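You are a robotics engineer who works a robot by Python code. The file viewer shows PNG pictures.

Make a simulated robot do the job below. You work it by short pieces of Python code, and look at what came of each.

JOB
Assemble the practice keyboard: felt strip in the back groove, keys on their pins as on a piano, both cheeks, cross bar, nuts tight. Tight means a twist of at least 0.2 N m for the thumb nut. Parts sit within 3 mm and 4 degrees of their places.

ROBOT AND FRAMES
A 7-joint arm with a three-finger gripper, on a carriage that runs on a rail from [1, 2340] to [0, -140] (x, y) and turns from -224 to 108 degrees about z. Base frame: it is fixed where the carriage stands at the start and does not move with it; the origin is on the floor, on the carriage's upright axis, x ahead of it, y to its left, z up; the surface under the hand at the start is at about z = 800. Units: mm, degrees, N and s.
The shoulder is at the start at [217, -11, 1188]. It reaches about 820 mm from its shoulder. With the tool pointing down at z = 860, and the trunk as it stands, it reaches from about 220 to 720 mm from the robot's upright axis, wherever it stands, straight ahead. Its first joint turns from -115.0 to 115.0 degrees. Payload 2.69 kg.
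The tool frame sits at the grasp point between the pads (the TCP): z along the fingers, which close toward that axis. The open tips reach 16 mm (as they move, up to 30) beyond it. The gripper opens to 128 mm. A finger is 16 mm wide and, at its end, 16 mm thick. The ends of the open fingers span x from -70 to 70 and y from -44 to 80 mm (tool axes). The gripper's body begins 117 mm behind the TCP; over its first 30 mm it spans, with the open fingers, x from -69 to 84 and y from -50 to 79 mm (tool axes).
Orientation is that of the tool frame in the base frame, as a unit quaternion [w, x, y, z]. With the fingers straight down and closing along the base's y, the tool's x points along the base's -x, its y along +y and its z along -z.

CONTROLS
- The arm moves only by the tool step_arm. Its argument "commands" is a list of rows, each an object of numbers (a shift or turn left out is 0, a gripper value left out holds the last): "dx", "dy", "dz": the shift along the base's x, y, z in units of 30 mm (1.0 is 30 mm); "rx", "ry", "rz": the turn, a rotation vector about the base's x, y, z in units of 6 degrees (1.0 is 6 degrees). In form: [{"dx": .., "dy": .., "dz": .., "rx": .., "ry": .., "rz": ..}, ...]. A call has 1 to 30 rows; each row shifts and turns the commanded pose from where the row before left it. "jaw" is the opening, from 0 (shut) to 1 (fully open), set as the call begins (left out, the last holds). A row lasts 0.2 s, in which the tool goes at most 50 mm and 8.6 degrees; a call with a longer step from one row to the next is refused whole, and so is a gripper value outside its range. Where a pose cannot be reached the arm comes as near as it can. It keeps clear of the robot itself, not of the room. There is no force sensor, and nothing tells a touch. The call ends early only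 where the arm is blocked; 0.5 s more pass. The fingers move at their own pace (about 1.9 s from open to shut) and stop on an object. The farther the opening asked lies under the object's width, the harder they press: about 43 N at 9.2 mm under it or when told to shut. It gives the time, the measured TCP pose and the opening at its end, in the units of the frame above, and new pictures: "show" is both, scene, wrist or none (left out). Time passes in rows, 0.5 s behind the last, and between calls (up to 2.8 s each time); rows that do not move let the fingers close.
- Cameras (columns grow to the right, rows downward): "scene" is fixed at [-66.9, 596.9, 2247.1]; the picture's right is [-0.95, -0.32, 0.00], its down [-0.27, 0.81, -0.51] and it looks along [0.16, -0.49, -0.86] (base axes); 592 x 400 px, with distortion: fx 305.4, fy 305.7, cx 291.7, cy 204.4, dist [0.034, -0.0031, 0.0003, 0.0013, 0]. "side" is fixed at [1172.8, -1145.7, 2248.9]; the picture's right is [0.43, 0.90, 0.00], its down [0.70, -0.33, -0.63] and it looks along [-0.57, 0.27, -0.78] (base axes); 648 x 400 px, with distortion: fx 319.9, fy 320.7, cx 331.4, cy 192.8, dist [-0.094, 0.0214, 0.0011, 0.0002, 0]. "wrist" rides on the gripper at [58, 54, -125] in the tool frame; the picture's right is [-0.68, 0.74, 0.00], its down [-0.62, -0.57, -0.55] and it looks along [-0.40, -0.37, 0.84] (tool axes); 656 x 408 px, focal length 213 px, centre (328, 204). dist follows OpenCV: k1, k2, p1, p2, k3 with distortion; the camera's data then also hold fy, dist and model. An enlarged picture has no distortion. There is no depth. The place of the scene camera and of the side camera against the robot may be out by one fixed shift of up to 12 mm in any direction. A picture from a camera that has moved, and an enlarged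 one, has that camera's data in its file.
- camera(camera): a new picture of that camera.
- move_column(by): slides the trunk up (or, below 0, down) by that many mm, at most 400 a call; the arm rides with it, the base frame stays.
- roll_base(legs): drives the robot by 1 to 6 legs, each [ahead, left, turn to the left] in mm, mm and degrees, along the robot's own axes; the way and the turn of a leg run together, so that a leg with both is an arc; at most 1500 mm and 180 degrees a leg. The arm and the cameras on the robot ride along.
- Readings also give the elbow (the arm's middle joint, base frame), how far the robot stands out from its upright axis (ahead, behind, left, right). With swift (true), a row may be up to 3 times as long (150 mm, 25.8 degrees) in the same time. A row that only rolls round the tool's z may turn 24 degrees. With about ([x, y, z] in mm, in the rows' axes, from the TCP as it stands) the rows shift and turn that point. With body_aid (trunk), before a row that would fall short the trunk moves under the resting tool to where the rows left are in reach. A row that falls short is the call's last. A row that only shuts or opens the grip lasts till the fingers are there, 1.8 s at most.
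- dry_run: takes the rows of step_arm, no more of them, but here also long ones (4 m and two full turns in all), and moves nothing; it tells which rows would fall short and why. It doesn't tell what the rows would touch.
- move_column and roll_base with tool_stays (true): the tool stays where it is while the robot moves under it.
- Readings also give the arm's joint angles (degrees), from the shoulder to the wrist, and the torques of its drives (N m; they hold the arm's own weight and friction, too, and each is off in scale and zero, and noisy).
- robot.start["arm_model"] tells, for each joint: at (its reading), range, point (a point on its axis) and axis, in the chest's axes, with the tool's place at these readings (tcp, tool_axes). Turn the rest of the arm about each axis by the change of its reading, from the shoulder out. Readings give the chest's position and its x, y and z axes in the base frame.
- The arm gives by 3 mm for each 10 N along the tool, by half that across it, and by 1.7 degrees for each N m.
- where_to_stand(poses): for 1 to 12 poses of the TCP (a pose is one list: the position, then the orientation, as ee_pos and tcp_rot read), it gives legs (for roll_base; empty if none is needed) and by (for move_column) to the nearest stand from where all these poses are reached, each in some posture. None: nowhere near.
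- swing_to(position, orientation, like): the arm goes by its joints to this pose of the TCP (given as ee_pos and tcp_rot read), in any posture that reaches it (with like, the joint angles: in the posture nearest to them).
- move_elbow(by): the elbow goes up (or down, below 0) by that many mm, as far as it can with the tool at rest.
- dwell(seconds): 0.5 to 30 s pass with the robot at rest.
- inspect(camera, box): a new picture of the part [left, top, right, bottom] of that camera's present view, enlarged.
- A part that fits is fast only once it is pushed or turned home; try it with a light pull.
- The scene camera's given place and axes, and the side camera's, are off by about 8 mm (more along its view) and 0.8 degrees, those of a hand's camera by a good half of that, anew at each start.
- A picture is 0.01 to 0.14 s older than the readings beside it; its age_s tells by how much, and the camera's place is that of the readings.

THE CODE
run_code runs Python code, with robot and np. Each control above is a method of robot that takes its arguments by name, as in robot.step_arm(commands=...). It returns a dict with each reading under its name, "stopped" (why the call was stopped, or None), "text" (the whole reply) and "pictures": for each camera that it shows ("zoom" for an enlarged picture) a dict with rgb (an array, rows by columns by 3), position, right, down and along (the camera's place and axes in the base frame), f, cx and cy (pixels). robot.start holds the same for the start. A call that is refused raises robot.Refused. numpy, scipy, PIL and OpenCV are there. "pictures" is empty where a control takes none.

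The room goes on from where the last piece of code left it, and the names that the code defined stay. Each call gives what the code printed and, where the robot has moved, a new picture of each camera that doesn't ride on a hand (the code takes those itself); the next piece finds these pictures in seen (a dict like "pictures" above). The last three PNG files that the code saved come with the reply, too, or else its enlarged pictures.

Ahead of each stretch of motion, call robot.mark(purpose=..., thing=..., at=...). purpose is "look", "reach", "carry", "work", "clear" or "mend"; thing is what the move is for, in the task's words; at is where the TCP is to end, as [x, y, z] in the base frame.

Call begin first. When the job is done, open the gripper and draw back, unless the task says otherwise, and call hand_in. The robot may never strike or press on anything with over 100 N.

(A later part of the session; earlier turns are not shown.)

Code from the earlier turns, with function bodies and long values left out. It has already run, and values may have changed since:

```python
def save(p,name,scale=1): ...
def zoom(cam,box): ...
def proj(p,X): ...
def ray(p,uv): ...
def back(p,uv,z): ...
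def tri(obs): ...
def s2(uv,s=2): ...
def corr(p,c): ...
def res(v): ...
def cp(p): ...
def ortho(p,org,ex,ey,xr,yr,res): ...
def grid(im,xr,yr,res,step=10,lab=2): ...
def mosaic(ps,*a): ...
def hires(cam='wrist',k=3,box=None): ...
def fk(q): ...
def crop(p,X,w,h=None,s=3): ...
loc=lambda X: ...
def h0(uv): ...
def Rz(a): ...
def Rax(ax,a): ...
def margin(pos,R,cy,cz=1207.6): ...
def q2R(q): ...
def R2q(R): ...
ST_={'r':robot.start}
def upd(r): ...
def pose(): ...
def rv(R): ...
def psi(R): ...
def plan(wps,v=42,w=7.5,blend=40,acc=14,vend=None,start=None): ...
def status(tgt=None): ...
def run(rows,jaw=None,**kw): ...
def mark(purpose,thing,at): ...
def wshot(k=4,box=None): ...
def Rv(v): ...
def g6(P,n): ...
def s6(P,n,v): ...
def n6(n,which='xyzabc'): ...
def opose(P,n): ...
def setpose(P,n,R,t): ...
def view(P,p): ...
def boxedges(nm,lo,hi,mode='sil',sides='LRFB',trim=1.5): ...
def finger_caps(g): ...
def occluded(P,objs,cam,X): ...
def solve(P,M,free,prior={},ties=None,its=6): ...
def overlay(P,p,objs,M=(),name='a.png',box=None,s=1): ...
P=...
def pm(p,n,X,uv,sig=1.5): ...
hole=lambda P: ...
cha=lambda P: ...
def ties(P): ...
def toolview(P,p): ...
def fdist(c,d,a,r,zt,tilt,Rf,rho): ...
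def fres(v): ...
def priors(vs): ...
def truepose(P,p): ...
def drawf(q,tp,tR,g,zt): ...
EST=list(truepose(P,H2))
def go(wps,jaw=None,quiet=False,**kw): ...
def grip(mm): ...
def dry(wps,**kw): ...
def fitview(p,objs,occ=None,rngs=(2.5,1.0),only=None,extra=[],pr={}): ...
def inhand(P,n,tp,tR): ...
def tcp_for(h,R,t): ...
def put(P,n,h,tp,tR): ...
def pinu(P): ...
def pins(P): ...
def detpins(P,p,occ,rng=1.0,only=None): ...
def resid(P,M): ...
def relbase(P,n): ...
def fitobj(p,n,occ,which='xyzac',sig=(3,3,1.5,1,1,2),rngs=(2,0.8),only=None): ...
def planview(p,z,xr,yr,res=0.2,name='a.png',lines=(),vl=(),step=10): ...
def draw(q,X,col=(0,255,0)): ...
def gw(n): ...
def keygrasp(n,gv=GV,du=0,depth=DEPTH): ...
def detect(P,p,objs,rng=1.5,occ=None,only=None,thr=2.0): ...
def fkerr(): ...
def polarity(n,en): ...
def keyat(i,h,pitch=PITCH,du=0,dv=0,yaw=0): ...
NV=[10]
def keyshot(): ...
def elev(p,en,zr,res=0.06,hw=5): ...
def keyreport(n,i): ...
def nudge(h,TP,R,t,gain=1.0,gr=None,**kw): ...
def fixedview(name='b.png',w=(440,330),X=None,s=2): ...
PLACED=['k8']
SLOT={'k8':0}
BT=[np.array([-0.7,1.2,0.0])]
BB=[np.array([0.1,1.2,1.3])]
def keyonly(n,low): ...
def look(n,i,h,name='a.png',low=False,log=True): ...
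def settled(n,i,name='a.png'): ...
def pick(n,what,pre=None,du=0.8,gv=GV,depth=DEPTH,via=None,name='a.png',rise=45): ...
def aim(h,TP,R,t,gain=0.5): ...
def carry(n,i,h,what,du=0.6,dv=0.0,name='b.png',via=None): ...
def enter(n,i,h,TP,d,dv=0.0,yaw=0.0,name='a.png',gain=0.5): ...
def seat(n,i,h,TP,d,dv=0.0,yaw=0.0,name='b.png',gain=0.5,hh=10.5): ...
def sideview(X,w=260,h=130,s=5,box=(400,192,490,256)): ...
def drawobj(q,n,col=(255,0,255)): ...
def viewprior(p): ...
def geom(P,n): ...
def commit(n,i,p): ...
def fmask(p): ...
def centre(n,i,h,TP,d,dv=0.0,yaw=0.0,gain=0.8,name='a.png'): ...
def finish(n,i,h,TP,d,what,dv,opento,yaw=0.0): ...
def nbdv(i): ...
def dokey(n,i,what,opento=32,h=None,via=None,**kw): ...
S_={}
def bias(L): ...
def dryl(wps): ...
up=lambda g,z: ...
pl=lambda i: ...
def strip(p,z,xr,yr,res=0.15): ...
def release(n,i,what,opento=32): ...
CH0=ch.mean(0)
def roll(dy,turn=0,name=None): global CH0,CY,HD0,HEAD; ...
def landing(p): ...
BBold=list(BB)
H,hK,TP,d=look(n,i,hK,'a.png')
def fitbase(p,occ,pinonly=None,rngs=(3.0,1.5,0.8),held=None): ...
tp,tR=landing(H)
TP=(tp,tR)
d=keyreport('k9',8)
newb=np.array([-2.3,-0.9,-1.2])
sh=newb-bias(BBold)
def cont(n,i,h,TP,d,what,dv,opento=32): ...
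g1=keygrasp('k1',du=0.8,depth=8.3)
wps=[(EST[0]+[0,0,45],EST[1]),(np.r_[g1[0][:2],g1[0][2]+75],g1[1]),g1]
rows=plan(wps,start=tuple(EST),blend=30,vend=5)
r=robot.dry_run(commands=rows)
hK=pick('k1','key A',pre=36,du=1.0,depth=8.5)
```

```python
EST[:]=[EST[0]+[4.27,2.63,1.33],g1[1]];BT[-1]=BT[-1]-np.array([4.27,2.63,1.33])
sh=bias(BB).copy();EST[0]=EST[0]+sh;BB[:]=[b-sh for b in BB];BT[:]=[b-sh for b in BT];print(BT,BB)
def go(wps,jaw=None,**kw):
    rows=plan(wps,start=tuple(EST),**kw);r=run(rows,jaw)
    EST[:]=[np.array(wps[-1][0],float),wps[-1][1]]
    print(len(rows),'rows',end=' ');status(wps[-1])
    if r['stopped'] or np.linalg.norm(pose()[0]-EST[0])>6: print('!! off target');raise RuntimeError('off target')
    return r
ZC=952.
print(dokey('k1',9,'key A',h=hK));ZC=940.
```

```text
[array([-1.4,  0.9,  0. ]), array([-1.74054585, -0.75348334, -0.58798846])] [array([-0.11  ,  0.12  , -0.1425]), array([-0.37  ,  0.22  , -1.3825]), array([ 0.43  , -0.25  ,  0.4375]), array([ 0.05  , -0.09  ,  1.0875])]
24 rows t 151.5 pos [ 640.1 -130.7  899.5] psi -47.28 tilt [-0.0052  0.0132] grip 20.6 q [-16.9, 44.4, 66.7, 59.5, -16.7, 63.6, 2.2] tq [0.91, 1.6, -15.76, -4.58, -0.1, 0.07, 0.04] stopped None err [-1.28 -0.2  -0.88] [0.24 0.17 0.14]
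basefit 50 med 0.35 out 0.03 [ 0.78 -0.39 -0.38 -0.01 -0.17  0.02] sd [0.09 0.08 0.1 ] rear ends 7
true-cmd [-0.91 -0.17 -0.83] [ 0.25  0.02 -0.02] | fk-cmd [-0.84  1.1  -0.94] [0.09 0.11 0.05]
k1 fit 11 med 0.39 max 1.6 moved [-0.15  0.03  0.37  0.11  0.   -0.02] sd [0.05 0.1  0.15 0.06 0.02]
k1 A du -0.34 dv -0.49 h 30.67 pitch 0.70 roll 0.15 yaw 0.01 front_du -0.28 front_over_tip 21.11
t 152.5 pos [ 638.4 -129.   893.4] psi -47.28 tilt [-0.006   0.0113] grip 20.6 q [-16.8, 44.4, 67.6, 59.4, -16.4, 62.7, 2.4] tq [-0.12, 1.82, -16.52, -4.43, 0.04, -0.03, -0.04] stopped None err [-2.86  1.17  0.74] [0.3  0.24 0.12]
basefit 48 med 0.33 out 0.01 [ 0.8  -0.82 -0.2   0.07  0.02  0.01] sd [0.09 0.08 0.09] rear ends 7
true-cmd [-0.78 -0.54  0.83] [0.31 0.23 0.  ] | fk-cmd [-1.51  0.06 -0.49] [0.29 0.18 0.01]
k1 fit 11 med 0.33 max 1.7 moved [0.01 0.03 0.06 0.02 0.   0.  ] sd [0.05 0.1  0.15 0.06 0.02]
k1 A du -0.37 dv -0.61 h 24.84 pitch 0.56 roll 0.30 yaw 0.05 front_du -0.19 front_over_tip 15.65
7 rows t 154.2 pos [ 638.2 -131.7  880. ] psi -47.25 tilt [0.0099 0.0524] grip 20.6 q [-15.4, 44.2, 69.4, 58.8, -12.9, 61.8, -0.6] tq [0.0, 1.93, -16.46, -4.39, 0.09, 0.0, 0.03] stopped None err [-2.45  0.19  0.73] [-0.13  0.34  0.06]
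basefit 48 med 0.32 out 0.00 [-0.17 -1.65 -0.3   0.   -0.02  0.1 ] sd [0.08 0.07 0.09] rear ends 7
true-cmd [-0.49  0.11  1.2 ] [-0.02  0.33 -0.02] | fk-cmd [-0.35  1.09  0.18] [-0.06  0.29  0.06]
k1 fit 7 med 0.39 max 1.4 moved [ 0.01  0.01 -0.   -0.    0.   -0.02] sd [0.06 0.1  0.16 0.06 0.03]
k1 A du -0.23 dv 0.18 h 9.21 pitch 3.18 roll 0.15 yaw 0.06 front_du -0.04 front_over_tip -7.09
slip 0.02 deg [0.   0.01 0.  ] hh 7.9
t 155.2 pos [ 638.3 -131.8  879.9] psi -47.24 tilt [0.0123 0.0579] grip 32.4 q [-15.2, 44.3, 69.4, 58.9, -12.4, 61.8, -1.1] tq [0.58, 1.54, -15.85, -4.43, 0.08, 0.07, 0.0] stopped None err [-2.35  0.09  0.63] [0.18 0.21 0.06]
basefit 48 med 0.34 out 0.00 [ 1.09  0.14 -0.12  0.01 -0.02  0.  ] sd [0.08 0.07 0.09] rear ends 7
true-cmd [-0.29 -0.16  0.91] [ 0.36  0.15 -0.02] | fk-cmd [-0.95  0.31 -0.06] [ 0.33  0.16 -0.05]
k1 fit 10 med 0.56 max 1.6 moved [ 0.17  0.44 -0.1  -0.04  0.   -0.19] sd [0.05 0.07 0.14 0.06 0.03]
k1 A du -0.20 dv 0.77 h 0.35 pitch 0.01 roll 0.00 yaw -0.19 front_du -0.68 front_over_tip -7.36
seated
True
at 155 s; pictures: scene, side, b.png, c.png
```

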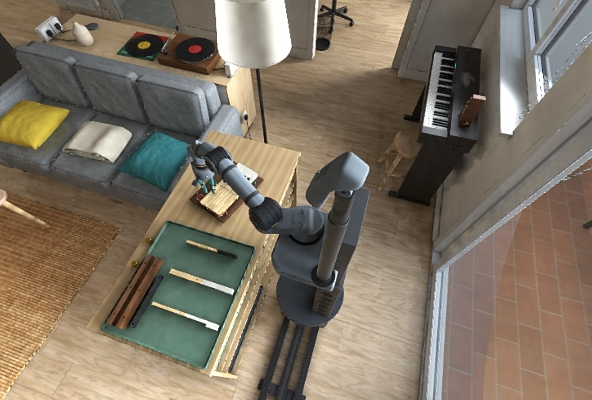

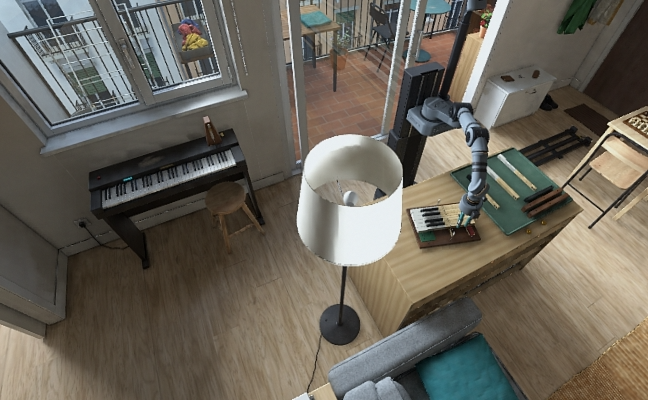

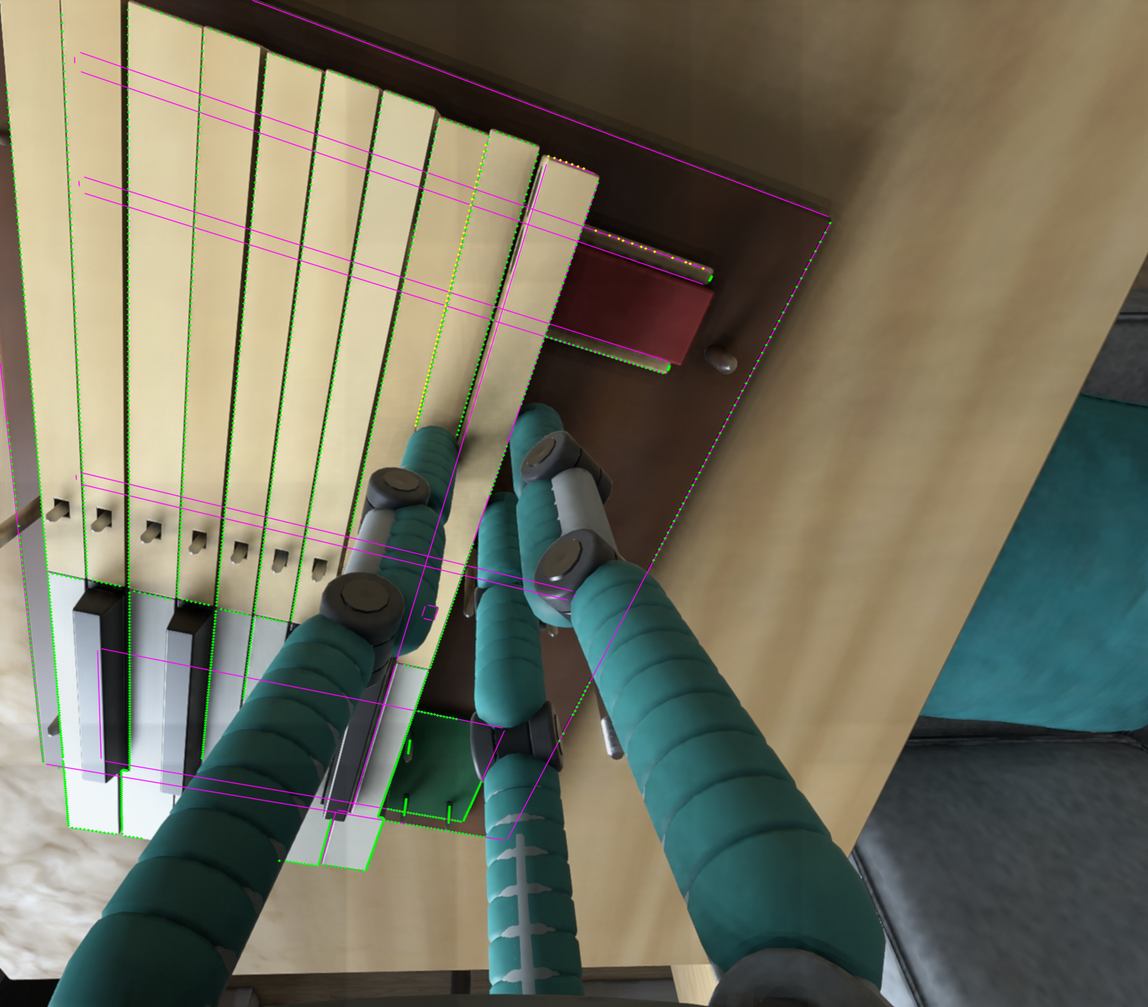

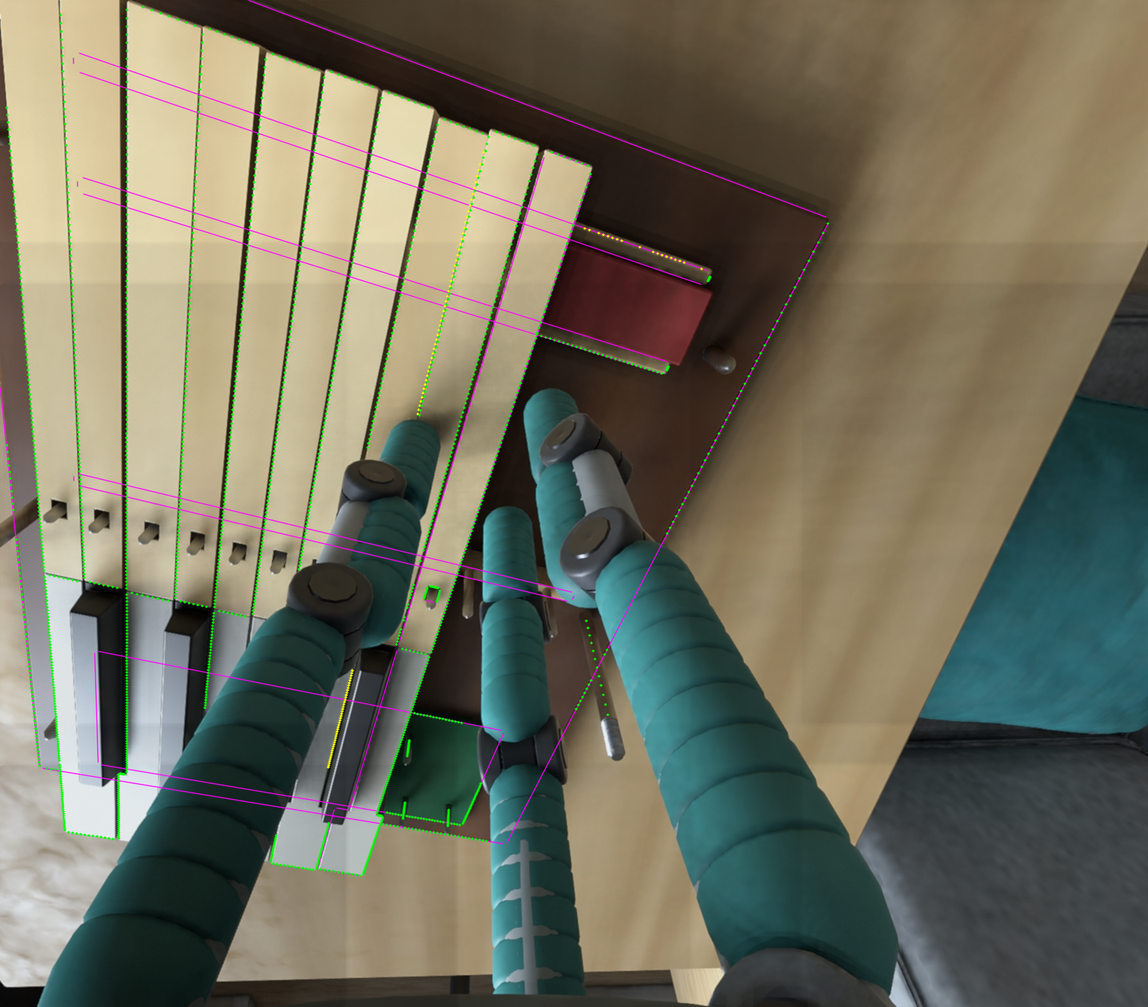

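```python
print(dokey('k2',10,'key A sharp',du=0.8))
```

```text
18 rows t 159.2 pos [552.2 159.4 844.8] psi -119.74 tilt [-0.002   0.0035] grip 32.4 q [-66.3, 70.7, 63.5, 82.9, -9.6, 39.1, 104.8] tq [0.5, 1.53, -14.63, -3.42, 0.03, -0.09, -0.03] stopped None err [-2.18  0.06 -0.76] [0.2  0.11 0.2 ]
t 160.3 pos [552.2 159.7 844.7] psi -119.74 tilt [0.0007 0.0027] grip 20.9 q [-66.3, 70.7, 63.5, 82.9, -9.6, 39.0, 104.8] tq [0.45, 1.48, -14.68, -3.46, -0.02, -0.04, 0.0] stopped None err [-2.18  0.36 -0.86] [ 0.16 -0.04  0.2 ]
expected grip 21.1
fit 11 med 0.37 out 0.00 [-0.15 -0.34  0.41  0.01 -0.01  0.03]
true-cmd [-1.13 -0.9  -0.01] [0.33 0.05 0.14] | fk-cmd [-0.9  -0.62  3.84] [ 0.24 -0.02  0.21]
k2 fit 4 med 0.33 max 2.3 moved [-0.12  0.15  0.    0.    0.    0.15] sd [0.12 0.12 0.09]
in hand [-25.2  -53.02  37.78] [ -4.91 -58.55 -37.7 ]
18 rows t 164.2 pos [ 653.8 -130.8  898.4] psi -47.18 tilt [0.0014 0.0081] grip 20.2 q [-12.6, 38.6, 67.4, 57.2, -17.3, 65.2, 3.2] tq [0.18, 1.87, -16.53, -4.65, 0.06, -0.04, 0.04] stopped None err [-1.12  2.35  0.65] [ 0.15 -0.23  0.21]
basefit 54 med 0.52 out 0.00 [ 2.06 -0.61  1.13 -0.01 -0.01 -0.  ] sd [0.09 0.09 0.1 ] rear ends 8
true-cmd [-0.3   0.44  0.57] [ 0.12 -0.11  0.04] | fk-cmd [-1.11  1.04  4.15] [ 0.1  -0.11  0.08]
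k2 fit 4 med 0.30 max 0.5 moved [ 0.03 -0.03 -0.73  0.12  0.    0.01] sd [0.11 0.11 0.16 0.28 0.08]
k2 A# du 0.79 dv 1.27 h 31.07 pitch 0.58 roll -0.17 yaw 0.14 front_du 1.04 front_over_tip 22.30
t 165.9 pos [ 652.5 -132.6  891.1] psi -47.29 tilt [-0.0047  0.0042] grip 20.2 q [-12.3, 38.1, 68.5, 56.6, -17.5, 64.9, 3.8] tq [-1.29, 0.35, -16.22, -4.62, 0.62, 0.38, 0.02] stopped None err [-1.79  0.44  0.6 ] [0.02 0.03 0.17]
basefit 51 med 0.36 out 0.00 [-0.35  0.01 -1.18 -0.05  0.01  0.01] sd [0.08 0.08 0.09] rear ends 7
true-cmd [ 0.17 -0.38  0.38] [-0.02  0.05  0.  ] | fk-cmd [-0.72  0.9   4.2 ] [0.08 0.14 0.  ]
k2 fit 4 med 0.09 max 0.3 moved [ 0.   -0.05 -0.09  0.06  0.    0.  ] sd [0.11 0.11 0.15 0.28 0.08]
k2 A# du 0.66 dv 0.30 h 23.87 pitch 0.33 roll -0.00 yaw 0.05 front_du 0.75 front_over_tip 15.56
7 rows t 167.8 pos [ 652.7 -135.5  878.8] psi -47.29 tilt [0.0089 0.0551] grip 20.2 q [-10.5, 37.8, 70.2, 55.9, -13.8, 64.4, 0.3] tq [-0.9, 0.06, -15.61, -4.33, 0.73, 0.53, 0.01] stopped None err [-0.78 -1.05 -0.14] [0.05 0.19 0.08]
basefit 49 med 0.37 out 0.01 [ 1.12 -1.36 -0.48 -0.11  0.01 -0.05] sd [0.08 0.07 0.09] rear ends 7
true-cmd [ 0.39 -0.61  0.57] [-0.05  0.22  0.04] | fk-cmd [-0.31 -0.28  4.18] [0.03 0.2  0.06]
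k2 fit 3 med 0.02 max 0.0 moved [ 0.02  0.01  0.04 -0.    0.   -0.01] sd [0.11 0.11 0.16 0.3  0.09]
k2 A# du 0.59 dv 0.63 h 9.58 pitch 3.28 roll 0.12 yaw 0.10 front_du 0.78 front_over_tip -4.30
slip 0.01 deg [-0.01  0.02 -0.04] hh 9.2
t 169.4 pos [ 651.1 -132.6  879.3] psi -47.28 tilt [0.0097 0.0569] grip 32.6 q [-12.4, 40.1, 71.0, 54.3, -14.1, 65.6, -0.6] tq [0.82, 1.26, -15.72, -4.6, -0.04, -0.01, 0.05] stopped None err [-2.38  1.85  0.36] [0.16 0.14 0.08]
basefit 52 med 0.30 out 0.00 [ 1.04 -0.79 -0.27  0.02  0.04 -0.06] sd [0.08 0.07 0.09] rear ends 7
true-cmd [-0.32  0.72  0.44] [0.2  0.23 0.12] | fk-cmd [-1.29  1.54  3.21] [0.2  0.29 0.18]
k2 fit 6 med 0.09 max 0.3 moved [-0.16  0.63 -0.39  0.15  0.    0.22] sd [0.08 0.12 0.17 0.42 0.09]
k2 A# du -0.04 dv 0.86 h 0.06 pitch 0.20 roll -0.00 yaw 0.22 front_du 0.37 front_over_tip -8.01
seated
True
at 169 s; pictures: scene, side, a.png, b.png, c.png
```

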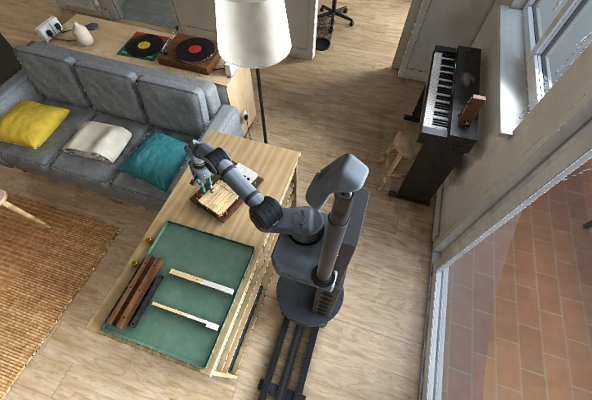

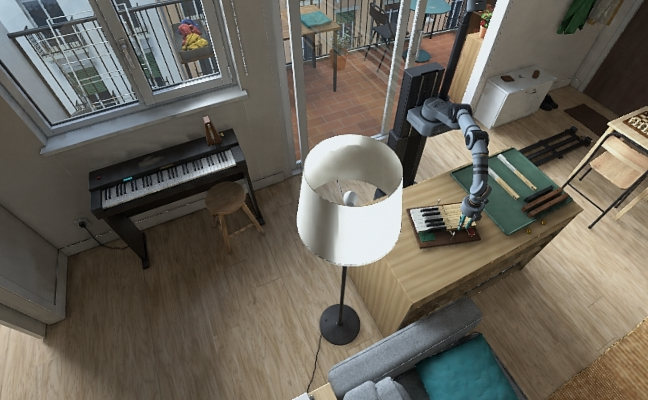

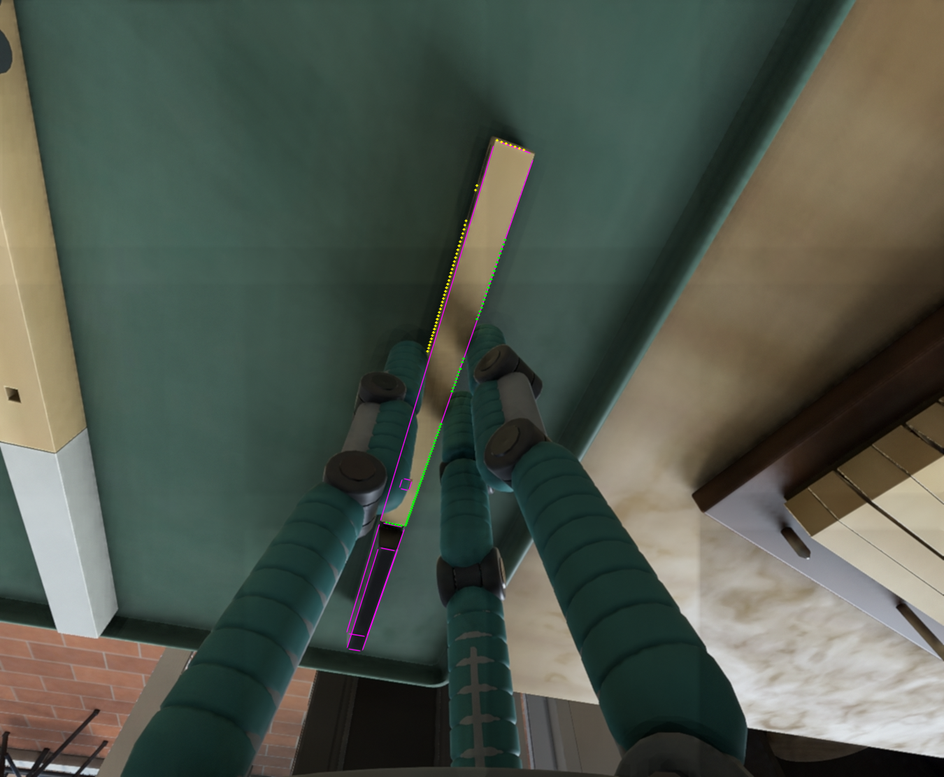

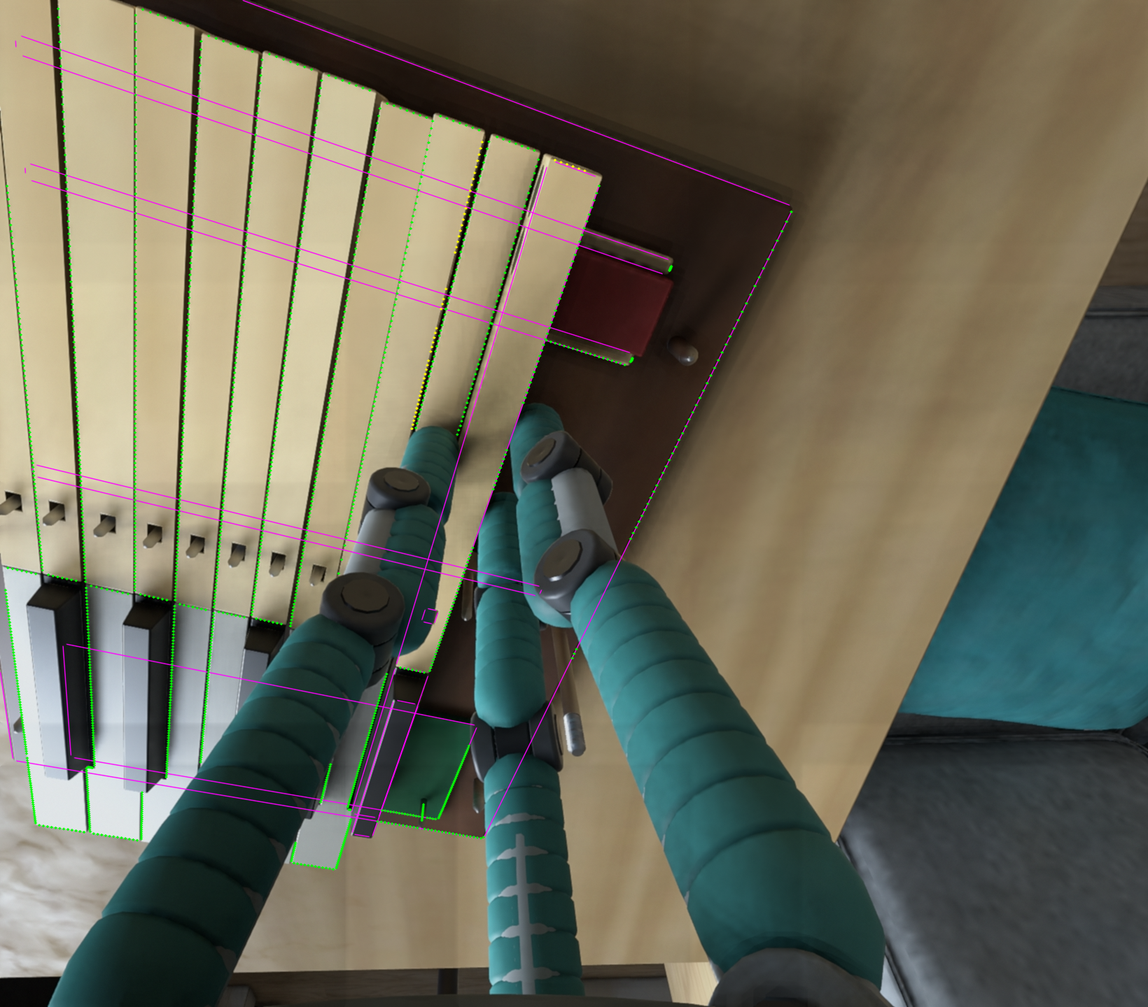

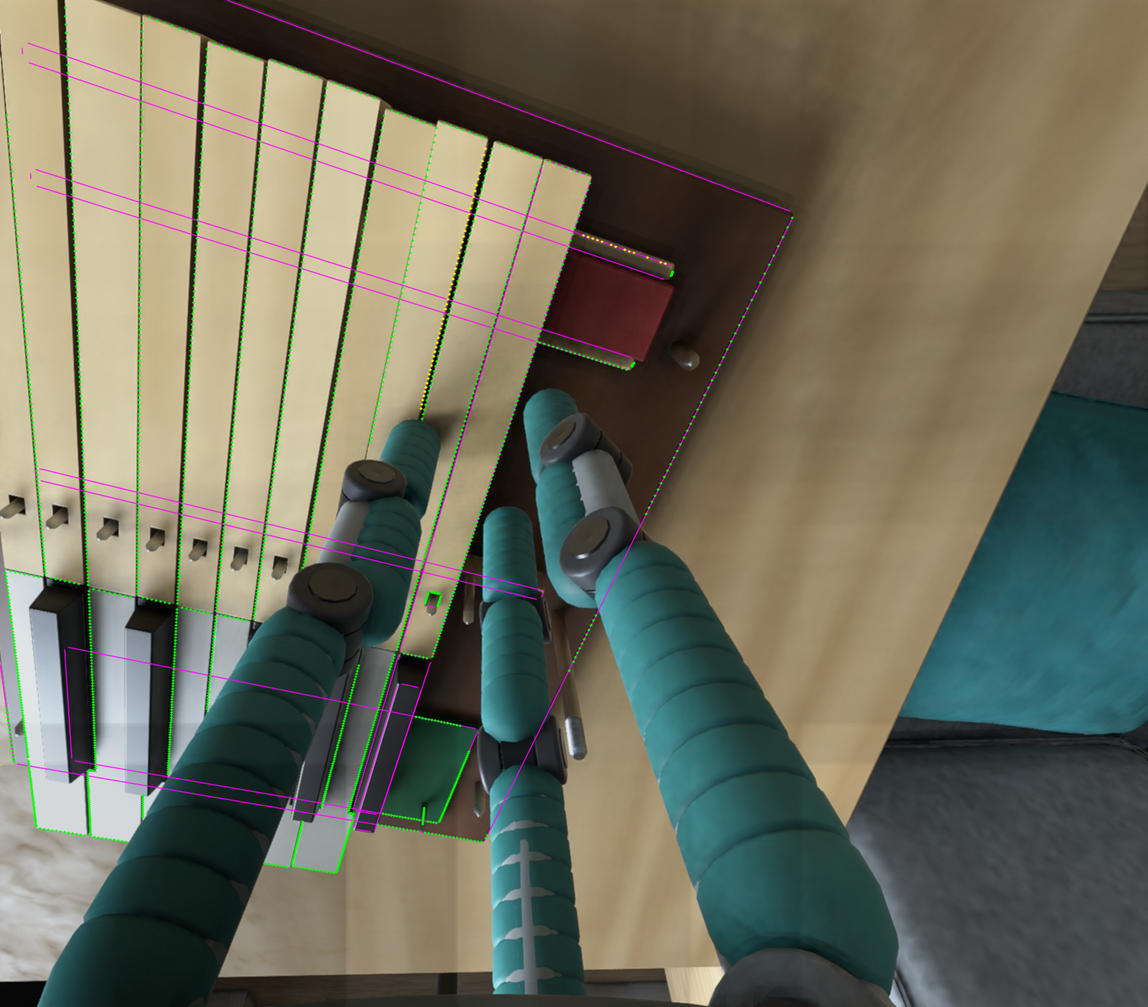

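```python
g10,g6k=keygrasp('k10',du=0.8),keygrasp('k6',du=0.8);hk=S_['h'];CH0[2]=ST_['r']['chest position'][2];print(CH0)
txt=dryl([up(EST,930),up(g10,920),g10,up(g10,920),up(pl(11),948),pl(11),up(pl(11),930),up(g6k,920),g6k,up(g6k,920),up(pl(12),948),(pl(12)[0]+[2,0,0],pl(12)[1])])
if 'every row' in txt: print(dokey('k10',11,'key B',du=0.8,opento=33))
```

```text
[   0.35   48.1  1204.2 ]
every row is in reach
23 rows t 174.5 pos [552.2 474.2 846.3] psi -119.84 tilt [0.0059 0.0057] grip 32.6 q [-61.9, 27.2, 80.4, 41.1, -18.7, 68.2, 135.9] tq [0.3, 1.9, -16.62, -4.53, 0.01, -0.12, 0.08] stopped None err [-1.48 -0.98  0.83] [ 0.33 -0.34  0.1 ]
t 175.7 pos [552.  474.6 846.3] psi -120.00 tilt [0.0059 0.0057] grip 21.2 q [-61.9, 27.2, 80.3, 41.2, -18.7, 68.1, 135.9] tq [0.52, 1.54, -16.4, -4.82, -0.1, 0.01, -0.02] stopped None err [-1.68 -0.58  0.83] [ 0.33 -0.34 -0.06]
expected grip 21.0
fit 14 med 0.33 out 0.00 [-0.5   1.15 -0.56  0.02  0.09 -0.01]
true-cmd [-1.56 -0.55  1.37] [ 0.36 -0.32 -0.17] | fk-cmd [-0.28 -0.46  0.66] [ 0.26 -0.42 -0.05]
k10 fit 10 med 0.49 max 2.7 moved [0.03 0.15 0.   0.   0.   0.15] sd [0.1  0.05 0.03]
in hand [-25.01 -52.63  38.7 ] [ -4.9  -57.86 -39.  ]
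24 rows t 181.0 pos [ 668.7 -137.6  898.7] psi -47.28 tilt [0.0009 0.0171] grip 20.8 q [-7.7, 32.6, 69.7, 51.7, -18.1, 69.5, 2.5] tq [0.69, 1.21, -16.81, -4.53, 0.04, -0.03, -0.01] stopped None err [1.47 1.04 0.08] [ 0.26 -0.11  0.15]
basefit 50 med 0.33 out 0.00 [ 1.37 -0.41 -0.23 -0.08  0.   -0.18] sd [0.09 0.14 0.11] rear ends 7
true-cmd [1.17 0.1  0.68] [ 0.28  0.01 -0.01] | fk-cmd [0.14 1.29 0.85] [0.32 0.06 0.23]
k10 fit 10 med 0.35 max 2.6 moved [-0.15 -0.05 -0.29 -0.07  0.   -0.1 ] sd [0.05 0.1  0.15 0.06 0.02]
k10 B du 1.86 dv 0.55 h 31.08 pitch 0.53 roll -0.00 yaw -0.07 front_du 1.91 front_over_tip 21.95
t 182.1 pos [ 665.1 -137.8  891.4] psi -47.39 tilt [-0.0009  0.0179] grip 20.8 q [-7.9, 32.9, 70.5, 51.9, -17.7, 68.3, 2.9] tq [0.71, 1.27, -16.61, -5.15, -0.06, 0.02, 0.04] stopped None err [-1.    0.71  0.12] [ 0.31  0.02 -0.04]
basefit 52 med 0.33 out 0.00 [ 0.81 -0.92 -1.32  0.   -0.01  0.07] sd [0.08 0.14 0.1 ] rear ends 7
true-cmd [0.82 0.51 0.87] [0.34 0.04 0.02] | fk-cmd [0.1  1.24 0.48] [0.32 0.1  0.03]
k10 fit 10 med 0.19 max 2.4 moved [ 0.01 -0.02 -0.06 -0.01  0.   -0.  ] sd [0.05 0.1  0.15 0.06 0.02]
k10 B du 0.39 dv 0.63 h 23.80 pitch 0.57 roll 0.02 yaw 0.04 front_du 0.74 front_over_tip 14.57
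7 rows t 183.9 pos [ 663.5 -140.5  880.2] psi -47.02 tilt [0.0146 0.0635] grip 20.8 q [-6.7, 33.3, 71.9, 51.9, -14.0, 67.1, -0.3] tq [0.11, 1.72, -16.77, -4.61, 0.13, -0.01, -0.08] stopped None err [-1.97  0.05  0.82] [0.04 0.   0.24]
basefit 47 med 0.30 out 0.00 [ 0.51 -0.92  0.08 -0.08  0.03 -0.01] sd [0.08 0.14 0.09] rear ends 7
true-cmd [ 0.03 -0.11  0.55] [ 0.1  -0.03  0.14] | fk-cmd [-1.05  0.78  0.77] [0.07 0.01 0.15]
k10 fit 6 med 0.27 max 1.7 moved [ 0.03  0.01  0.06 -0.08  0.   -0.05] sd [0.06 0.1  0.16 0.06 0.03]
k10 B du 0.08 dv -0.31 h 8.87 pitch 3.30 roll -0.11 yaw 0.14 front_du 0.70 front_over_tip -7.76
slip 0.09 deg [-0.01  0.03 -0.06] hh 8.7
t 184.8 pos [ 665.2 -140.7  879.5] psi -47.00 tilt [0.0141 0.0724] grip 33.1 q [-5.8, 32.3, 72.3, 51.0, -13.9, 68.1, -0.7] tq [0.03, 1.67, -16.26, -4.4, 0.09, 0.07, 0.0] stopped None err [-0.27 -0.15  0.12] [0.56 0.03 0.25]
basefit 44 med 0.27 out 0.00 [ 0.35 -0.75  0.04  0.07 -0.02  0.09] sd [0.08 0.14 0.1 ] rear ends 7
true-cmd [ 1.16 -0.1   0.9 ] [0.58 0.05 0.13] | fk-cmd [0.21 0.94 0.81] [0.57 0.11 0.15]
k10 fit 9 med 0.18 max 1.9 moved [ 0.47  0.24 -0.36 -0.15  0.   -0.22] sd [0.05 0.07 0.14 0.05 0.03]
k10 B du 0.46 dv 0.67 h 0.09 pitch -0.10 roll -0.00 yaw -0.22 front_du 0.10 front_over_tip -7.32
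seated
True
at 185 s; pictures: scene, side, a.png, b.png, c.png
```

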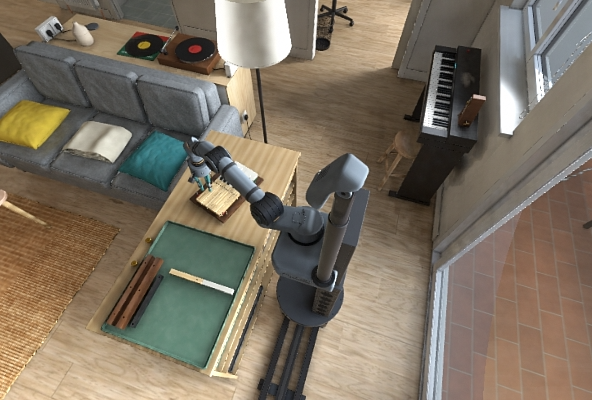

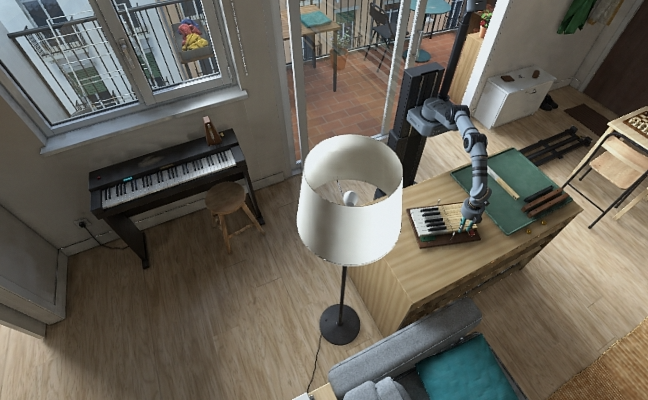

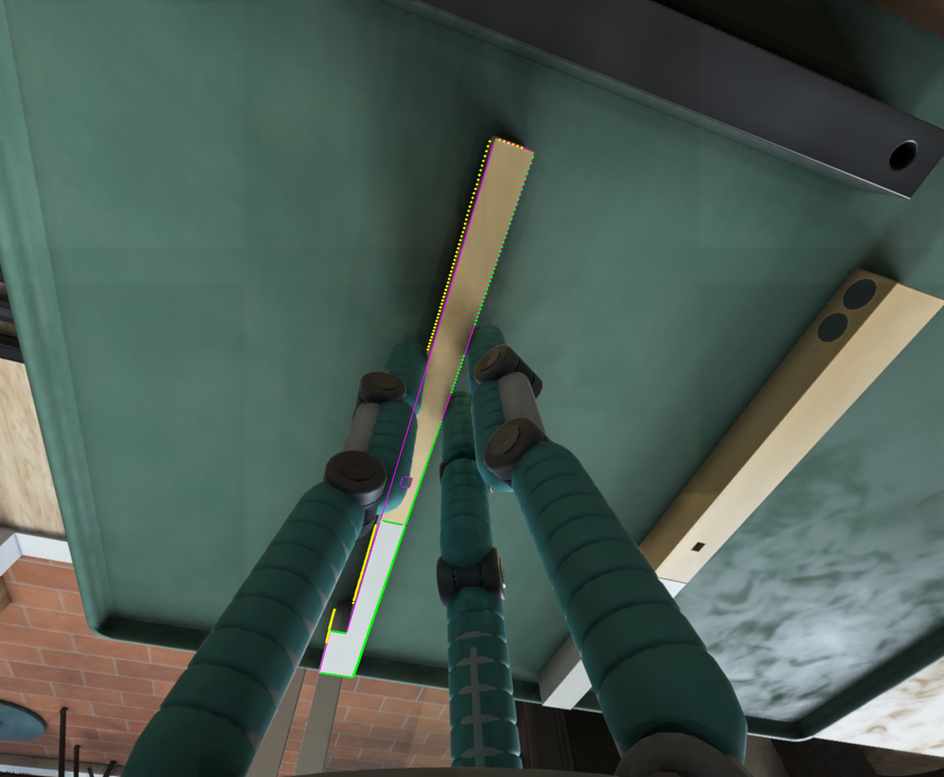

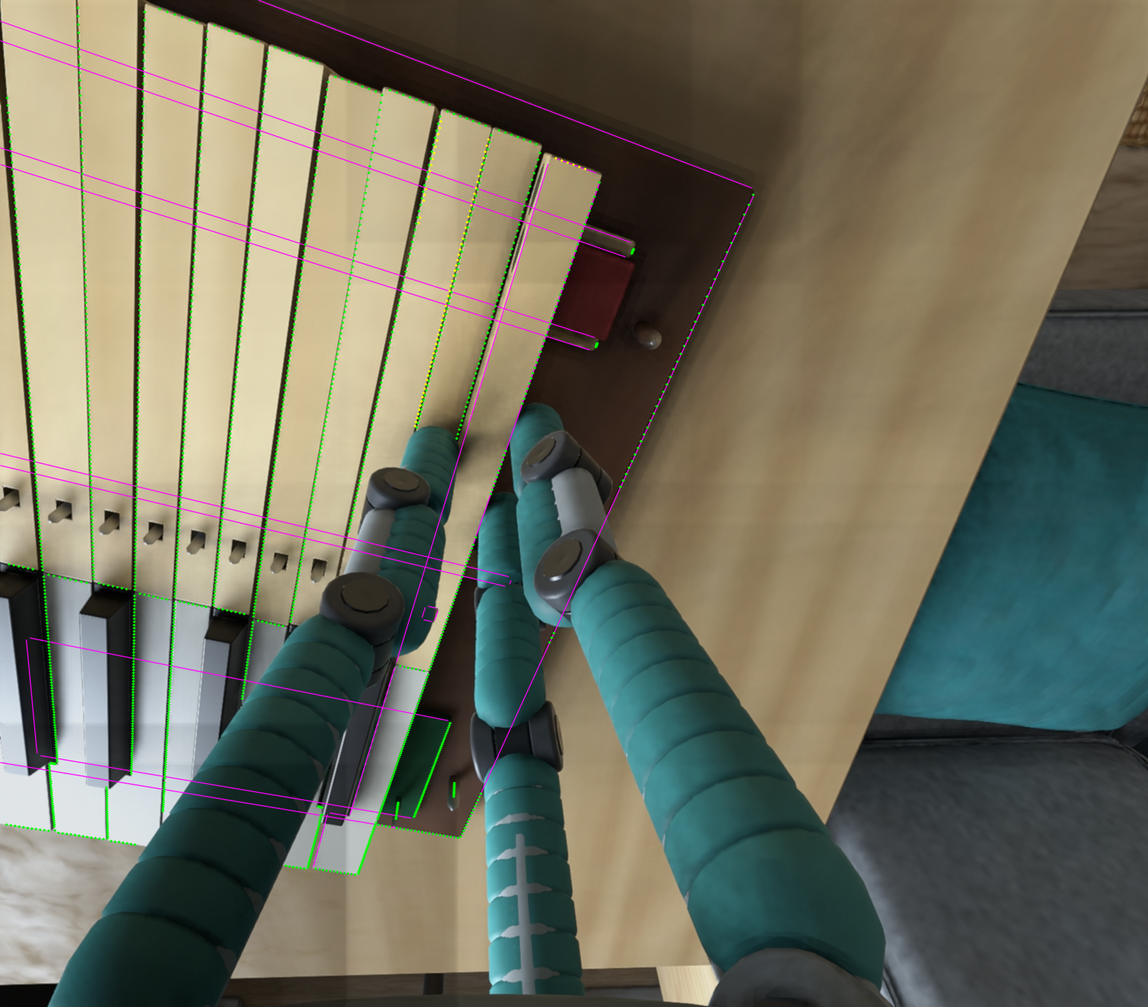

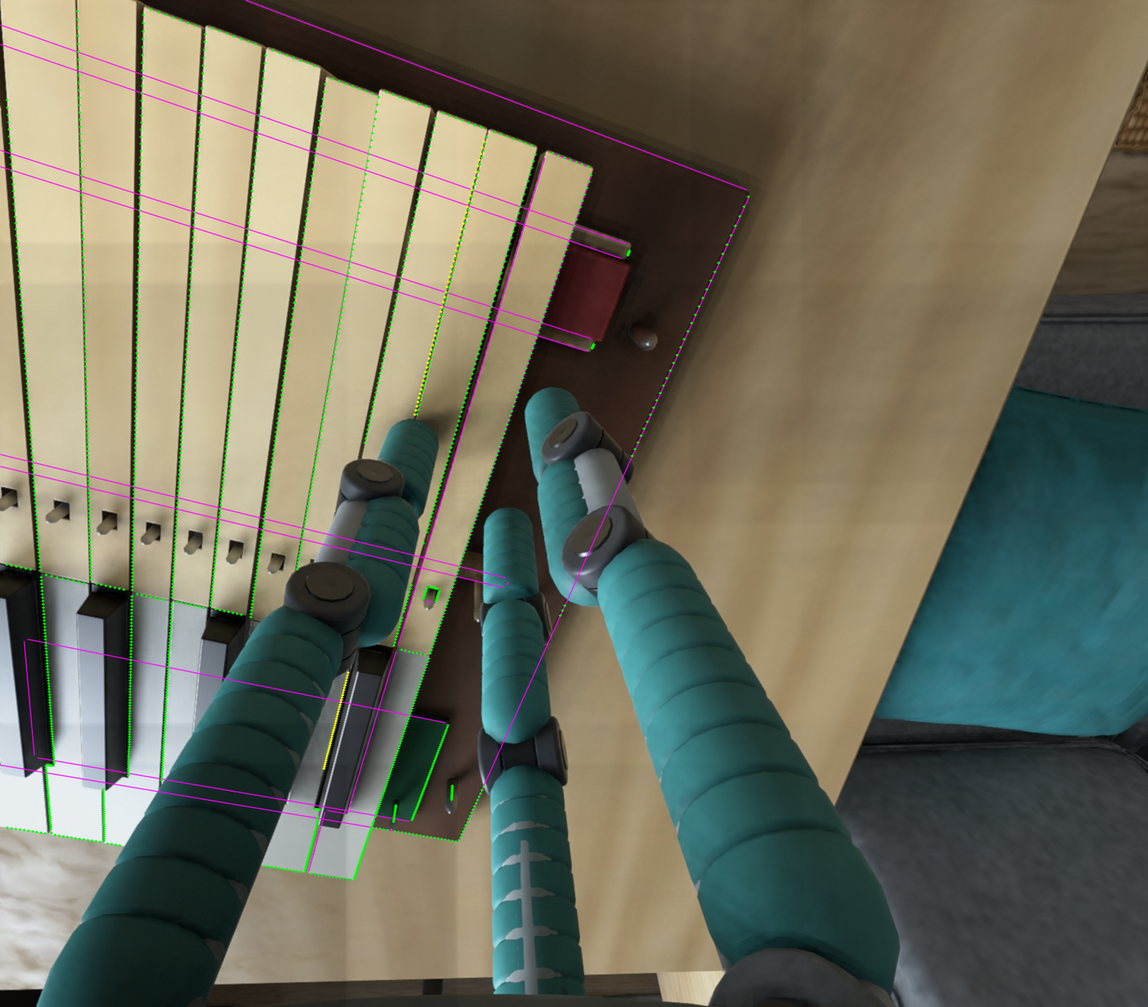

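```python
def keyshot():
    p=wshot(4,(20,0,500,380));p['id']='v%d'%NV[0];NV[0]+=1;return p
print(dokey('k6',12,'top C key',pre=48,du=0.8,opento=46))
```

```text
20 rows t 189.3 pos [552.8 318.2 845.8] psi -120.10 tilt [0.0059 0.0057] grip 48.3 q [-71.2, 55.6, 68.1, 71.5, -12.0, 46.7, 123.1] tq [0.29, 1.63, -15.0, -3.91, -0.06, -0.11, 0.01] stopped None err [-1.42 -0.51  0.79] [ 0.33 -0.34 -0.17]
t 190.0 pos [552.8 318.2 845.6] psi -120.10 tilt [0.0059 0.0057] grip 34.2 q [-71.2, 55.6, 68.1, 71.5, -12.0, 46.7, 123.1] tq [0.46, 1.52, -15.18, -3.9, -0.02, -0.13, -0.02] stopped None err [-1.42 -0.51  0.59] [ 0.33 -0.34 -0.17]
expected grip 34.3
numpy/_core/fromnumeric.py:3860: RuntimeWarning: Mean of empty slice.
  return _methods._mean(a, axis=axis, dtype=dtype,
numpy/_core/_methods.py:144: RuntimeWarning: invalid value encountered in scalar divide
  ret = ret.dtype.type(ret / rcount)
fit 0 med nan out nan [0. 0. 0. 0. 0. 0.]
true-cmd [-2.6   0.26  2.02] [ 0.17 -0.16 -0.23] | fk-cmd [-1.07  0.64 -1.04] [ 0.18 -0.22 -0.03]
k6 fit 13 med 0.47 max 3.0 moved [-1.63 -0.05  0.    0.    0.    0.21] sd [0.11 0.05 0.03]
in hand [-23.91 -53.91  39.04] [ -6.36 -58.54 -39.18]
20 rows t 194.5 pos [ 685.3 -143.2  901.3] psi -47.39 tilt [-0.0033  0.0124] grip 33.3 q [-0.9, 23.5, 73.6, 43.2, -20.3, 75.0, 3.2] tq [0.95, 1.05, -17.13, -4.74, 0.02, 0.12, -0.02] stopped None err [-1.    0.93  2.49] [0.24 0.26 0.15]
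basefit 50 med 0.34 out 0.01 [ 0.52 -0.16 -1.07 -0.1   0.06 -0.21] sd [0.11 0.14 0.12] rear ends 8
true-cmd [0.57 0.12 1.27] [0.28 0.22 0.04] | fk-cmd [ 0.08  0.99 -0.95] [0.27 0.22 0.31]
k6 fit 13 med 0.57 max 1.2 moved [-0.24  0.33  0.42 -0.06  0.   -0.16] sd [0.04 0.1  0.13 0.05 0.02]
k6 C2 du 0.76 dv 0.42 h 32.48 pitch 0.45 roll 0.19 yaw -0.13 front_du 0.42 front_over_tip 23.58
t 195.6 pos [ 684.8 -145.4  889.8] psi -47.39 tilt [-0.0033  0.0124] grip 33.3 q [-0.7, 23.5, 74.9, 42.8, -19.9, 74.0, 3.5] tq [0.01, 1.87, -17.42, -4.96, 0.01, -0.06, 0.01] stopped None err [-0.57 -1.11 -0.56] [0.21 0.36 0.01]
basefit 54 med 0.36 out 0.02 [ 0.34  0.39 -0.09  0.01  0.05  0.07] sd [0.1  0.13 0.1 ] rear ends 9
true-cmd [ 0.31 -1.16 -0.11] [0.36 0.39 0.01] | fk-cmd [-0.15 -0.59 -2.48] [ 0.31  0.38 -0.03]
k6 fit 13 med 0.51 max 1.3 moved [ 0.01  0.03  0.06  0.01  0.   -0.  ] sd [0.04 0.09 0.13 0.05 0.02]
k6 C2 du 0.10 dv -1.23 h 22.63 pitch 0.55 roll 0.29 yaw -0.02 front_du 0.05 front_over_tip 13.45
7 rows t 197.1 pos [ 684.4 -146.6  880.6] psi -47.13 tilt [0.014  0.0571] grip 33.3 q [-1.1, 25.7, 75.8, 42.3, -16.7, 73.6, 0.2] tq [0.4, 1.63, -16.95, -5.22, 0.12, -0.09, -0.07] stopped None err [-0.29 -0.92  1.24] [-0.05  0.31  0.15]
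basefit 52 med 0.38 out 0.01 [-0.09 -0.52 -0.46 -0.09  0.02  0.05] sd [0.1  0.13 0.1 ] rear ends 8
true-cmd [ 0.14 -0.57  2.01] [0.07 0.22 0.06] | fk-cmd [-0.33 -0.64  2.93] [-0.03  0.19  0.11]
k6 fit 10 med 0.56 max 1.1 moved [ 0.    0.02  0.02 -0.03  0.   -0.05] sd [0.05 0.09 0.13 0.05 0.03]
k6 C2 du -0.14 dv -0.29 h 11.01 pitch 3.27 roll -0.02 yaw 0.06 front_du 0.02 front_over_tip -5.55
slip 0.05 deg [ 0.01  0.02 -0.02] hh 9.2
NOT released
False
at 197 s; pictures: scene, side, a.png, b.png
```

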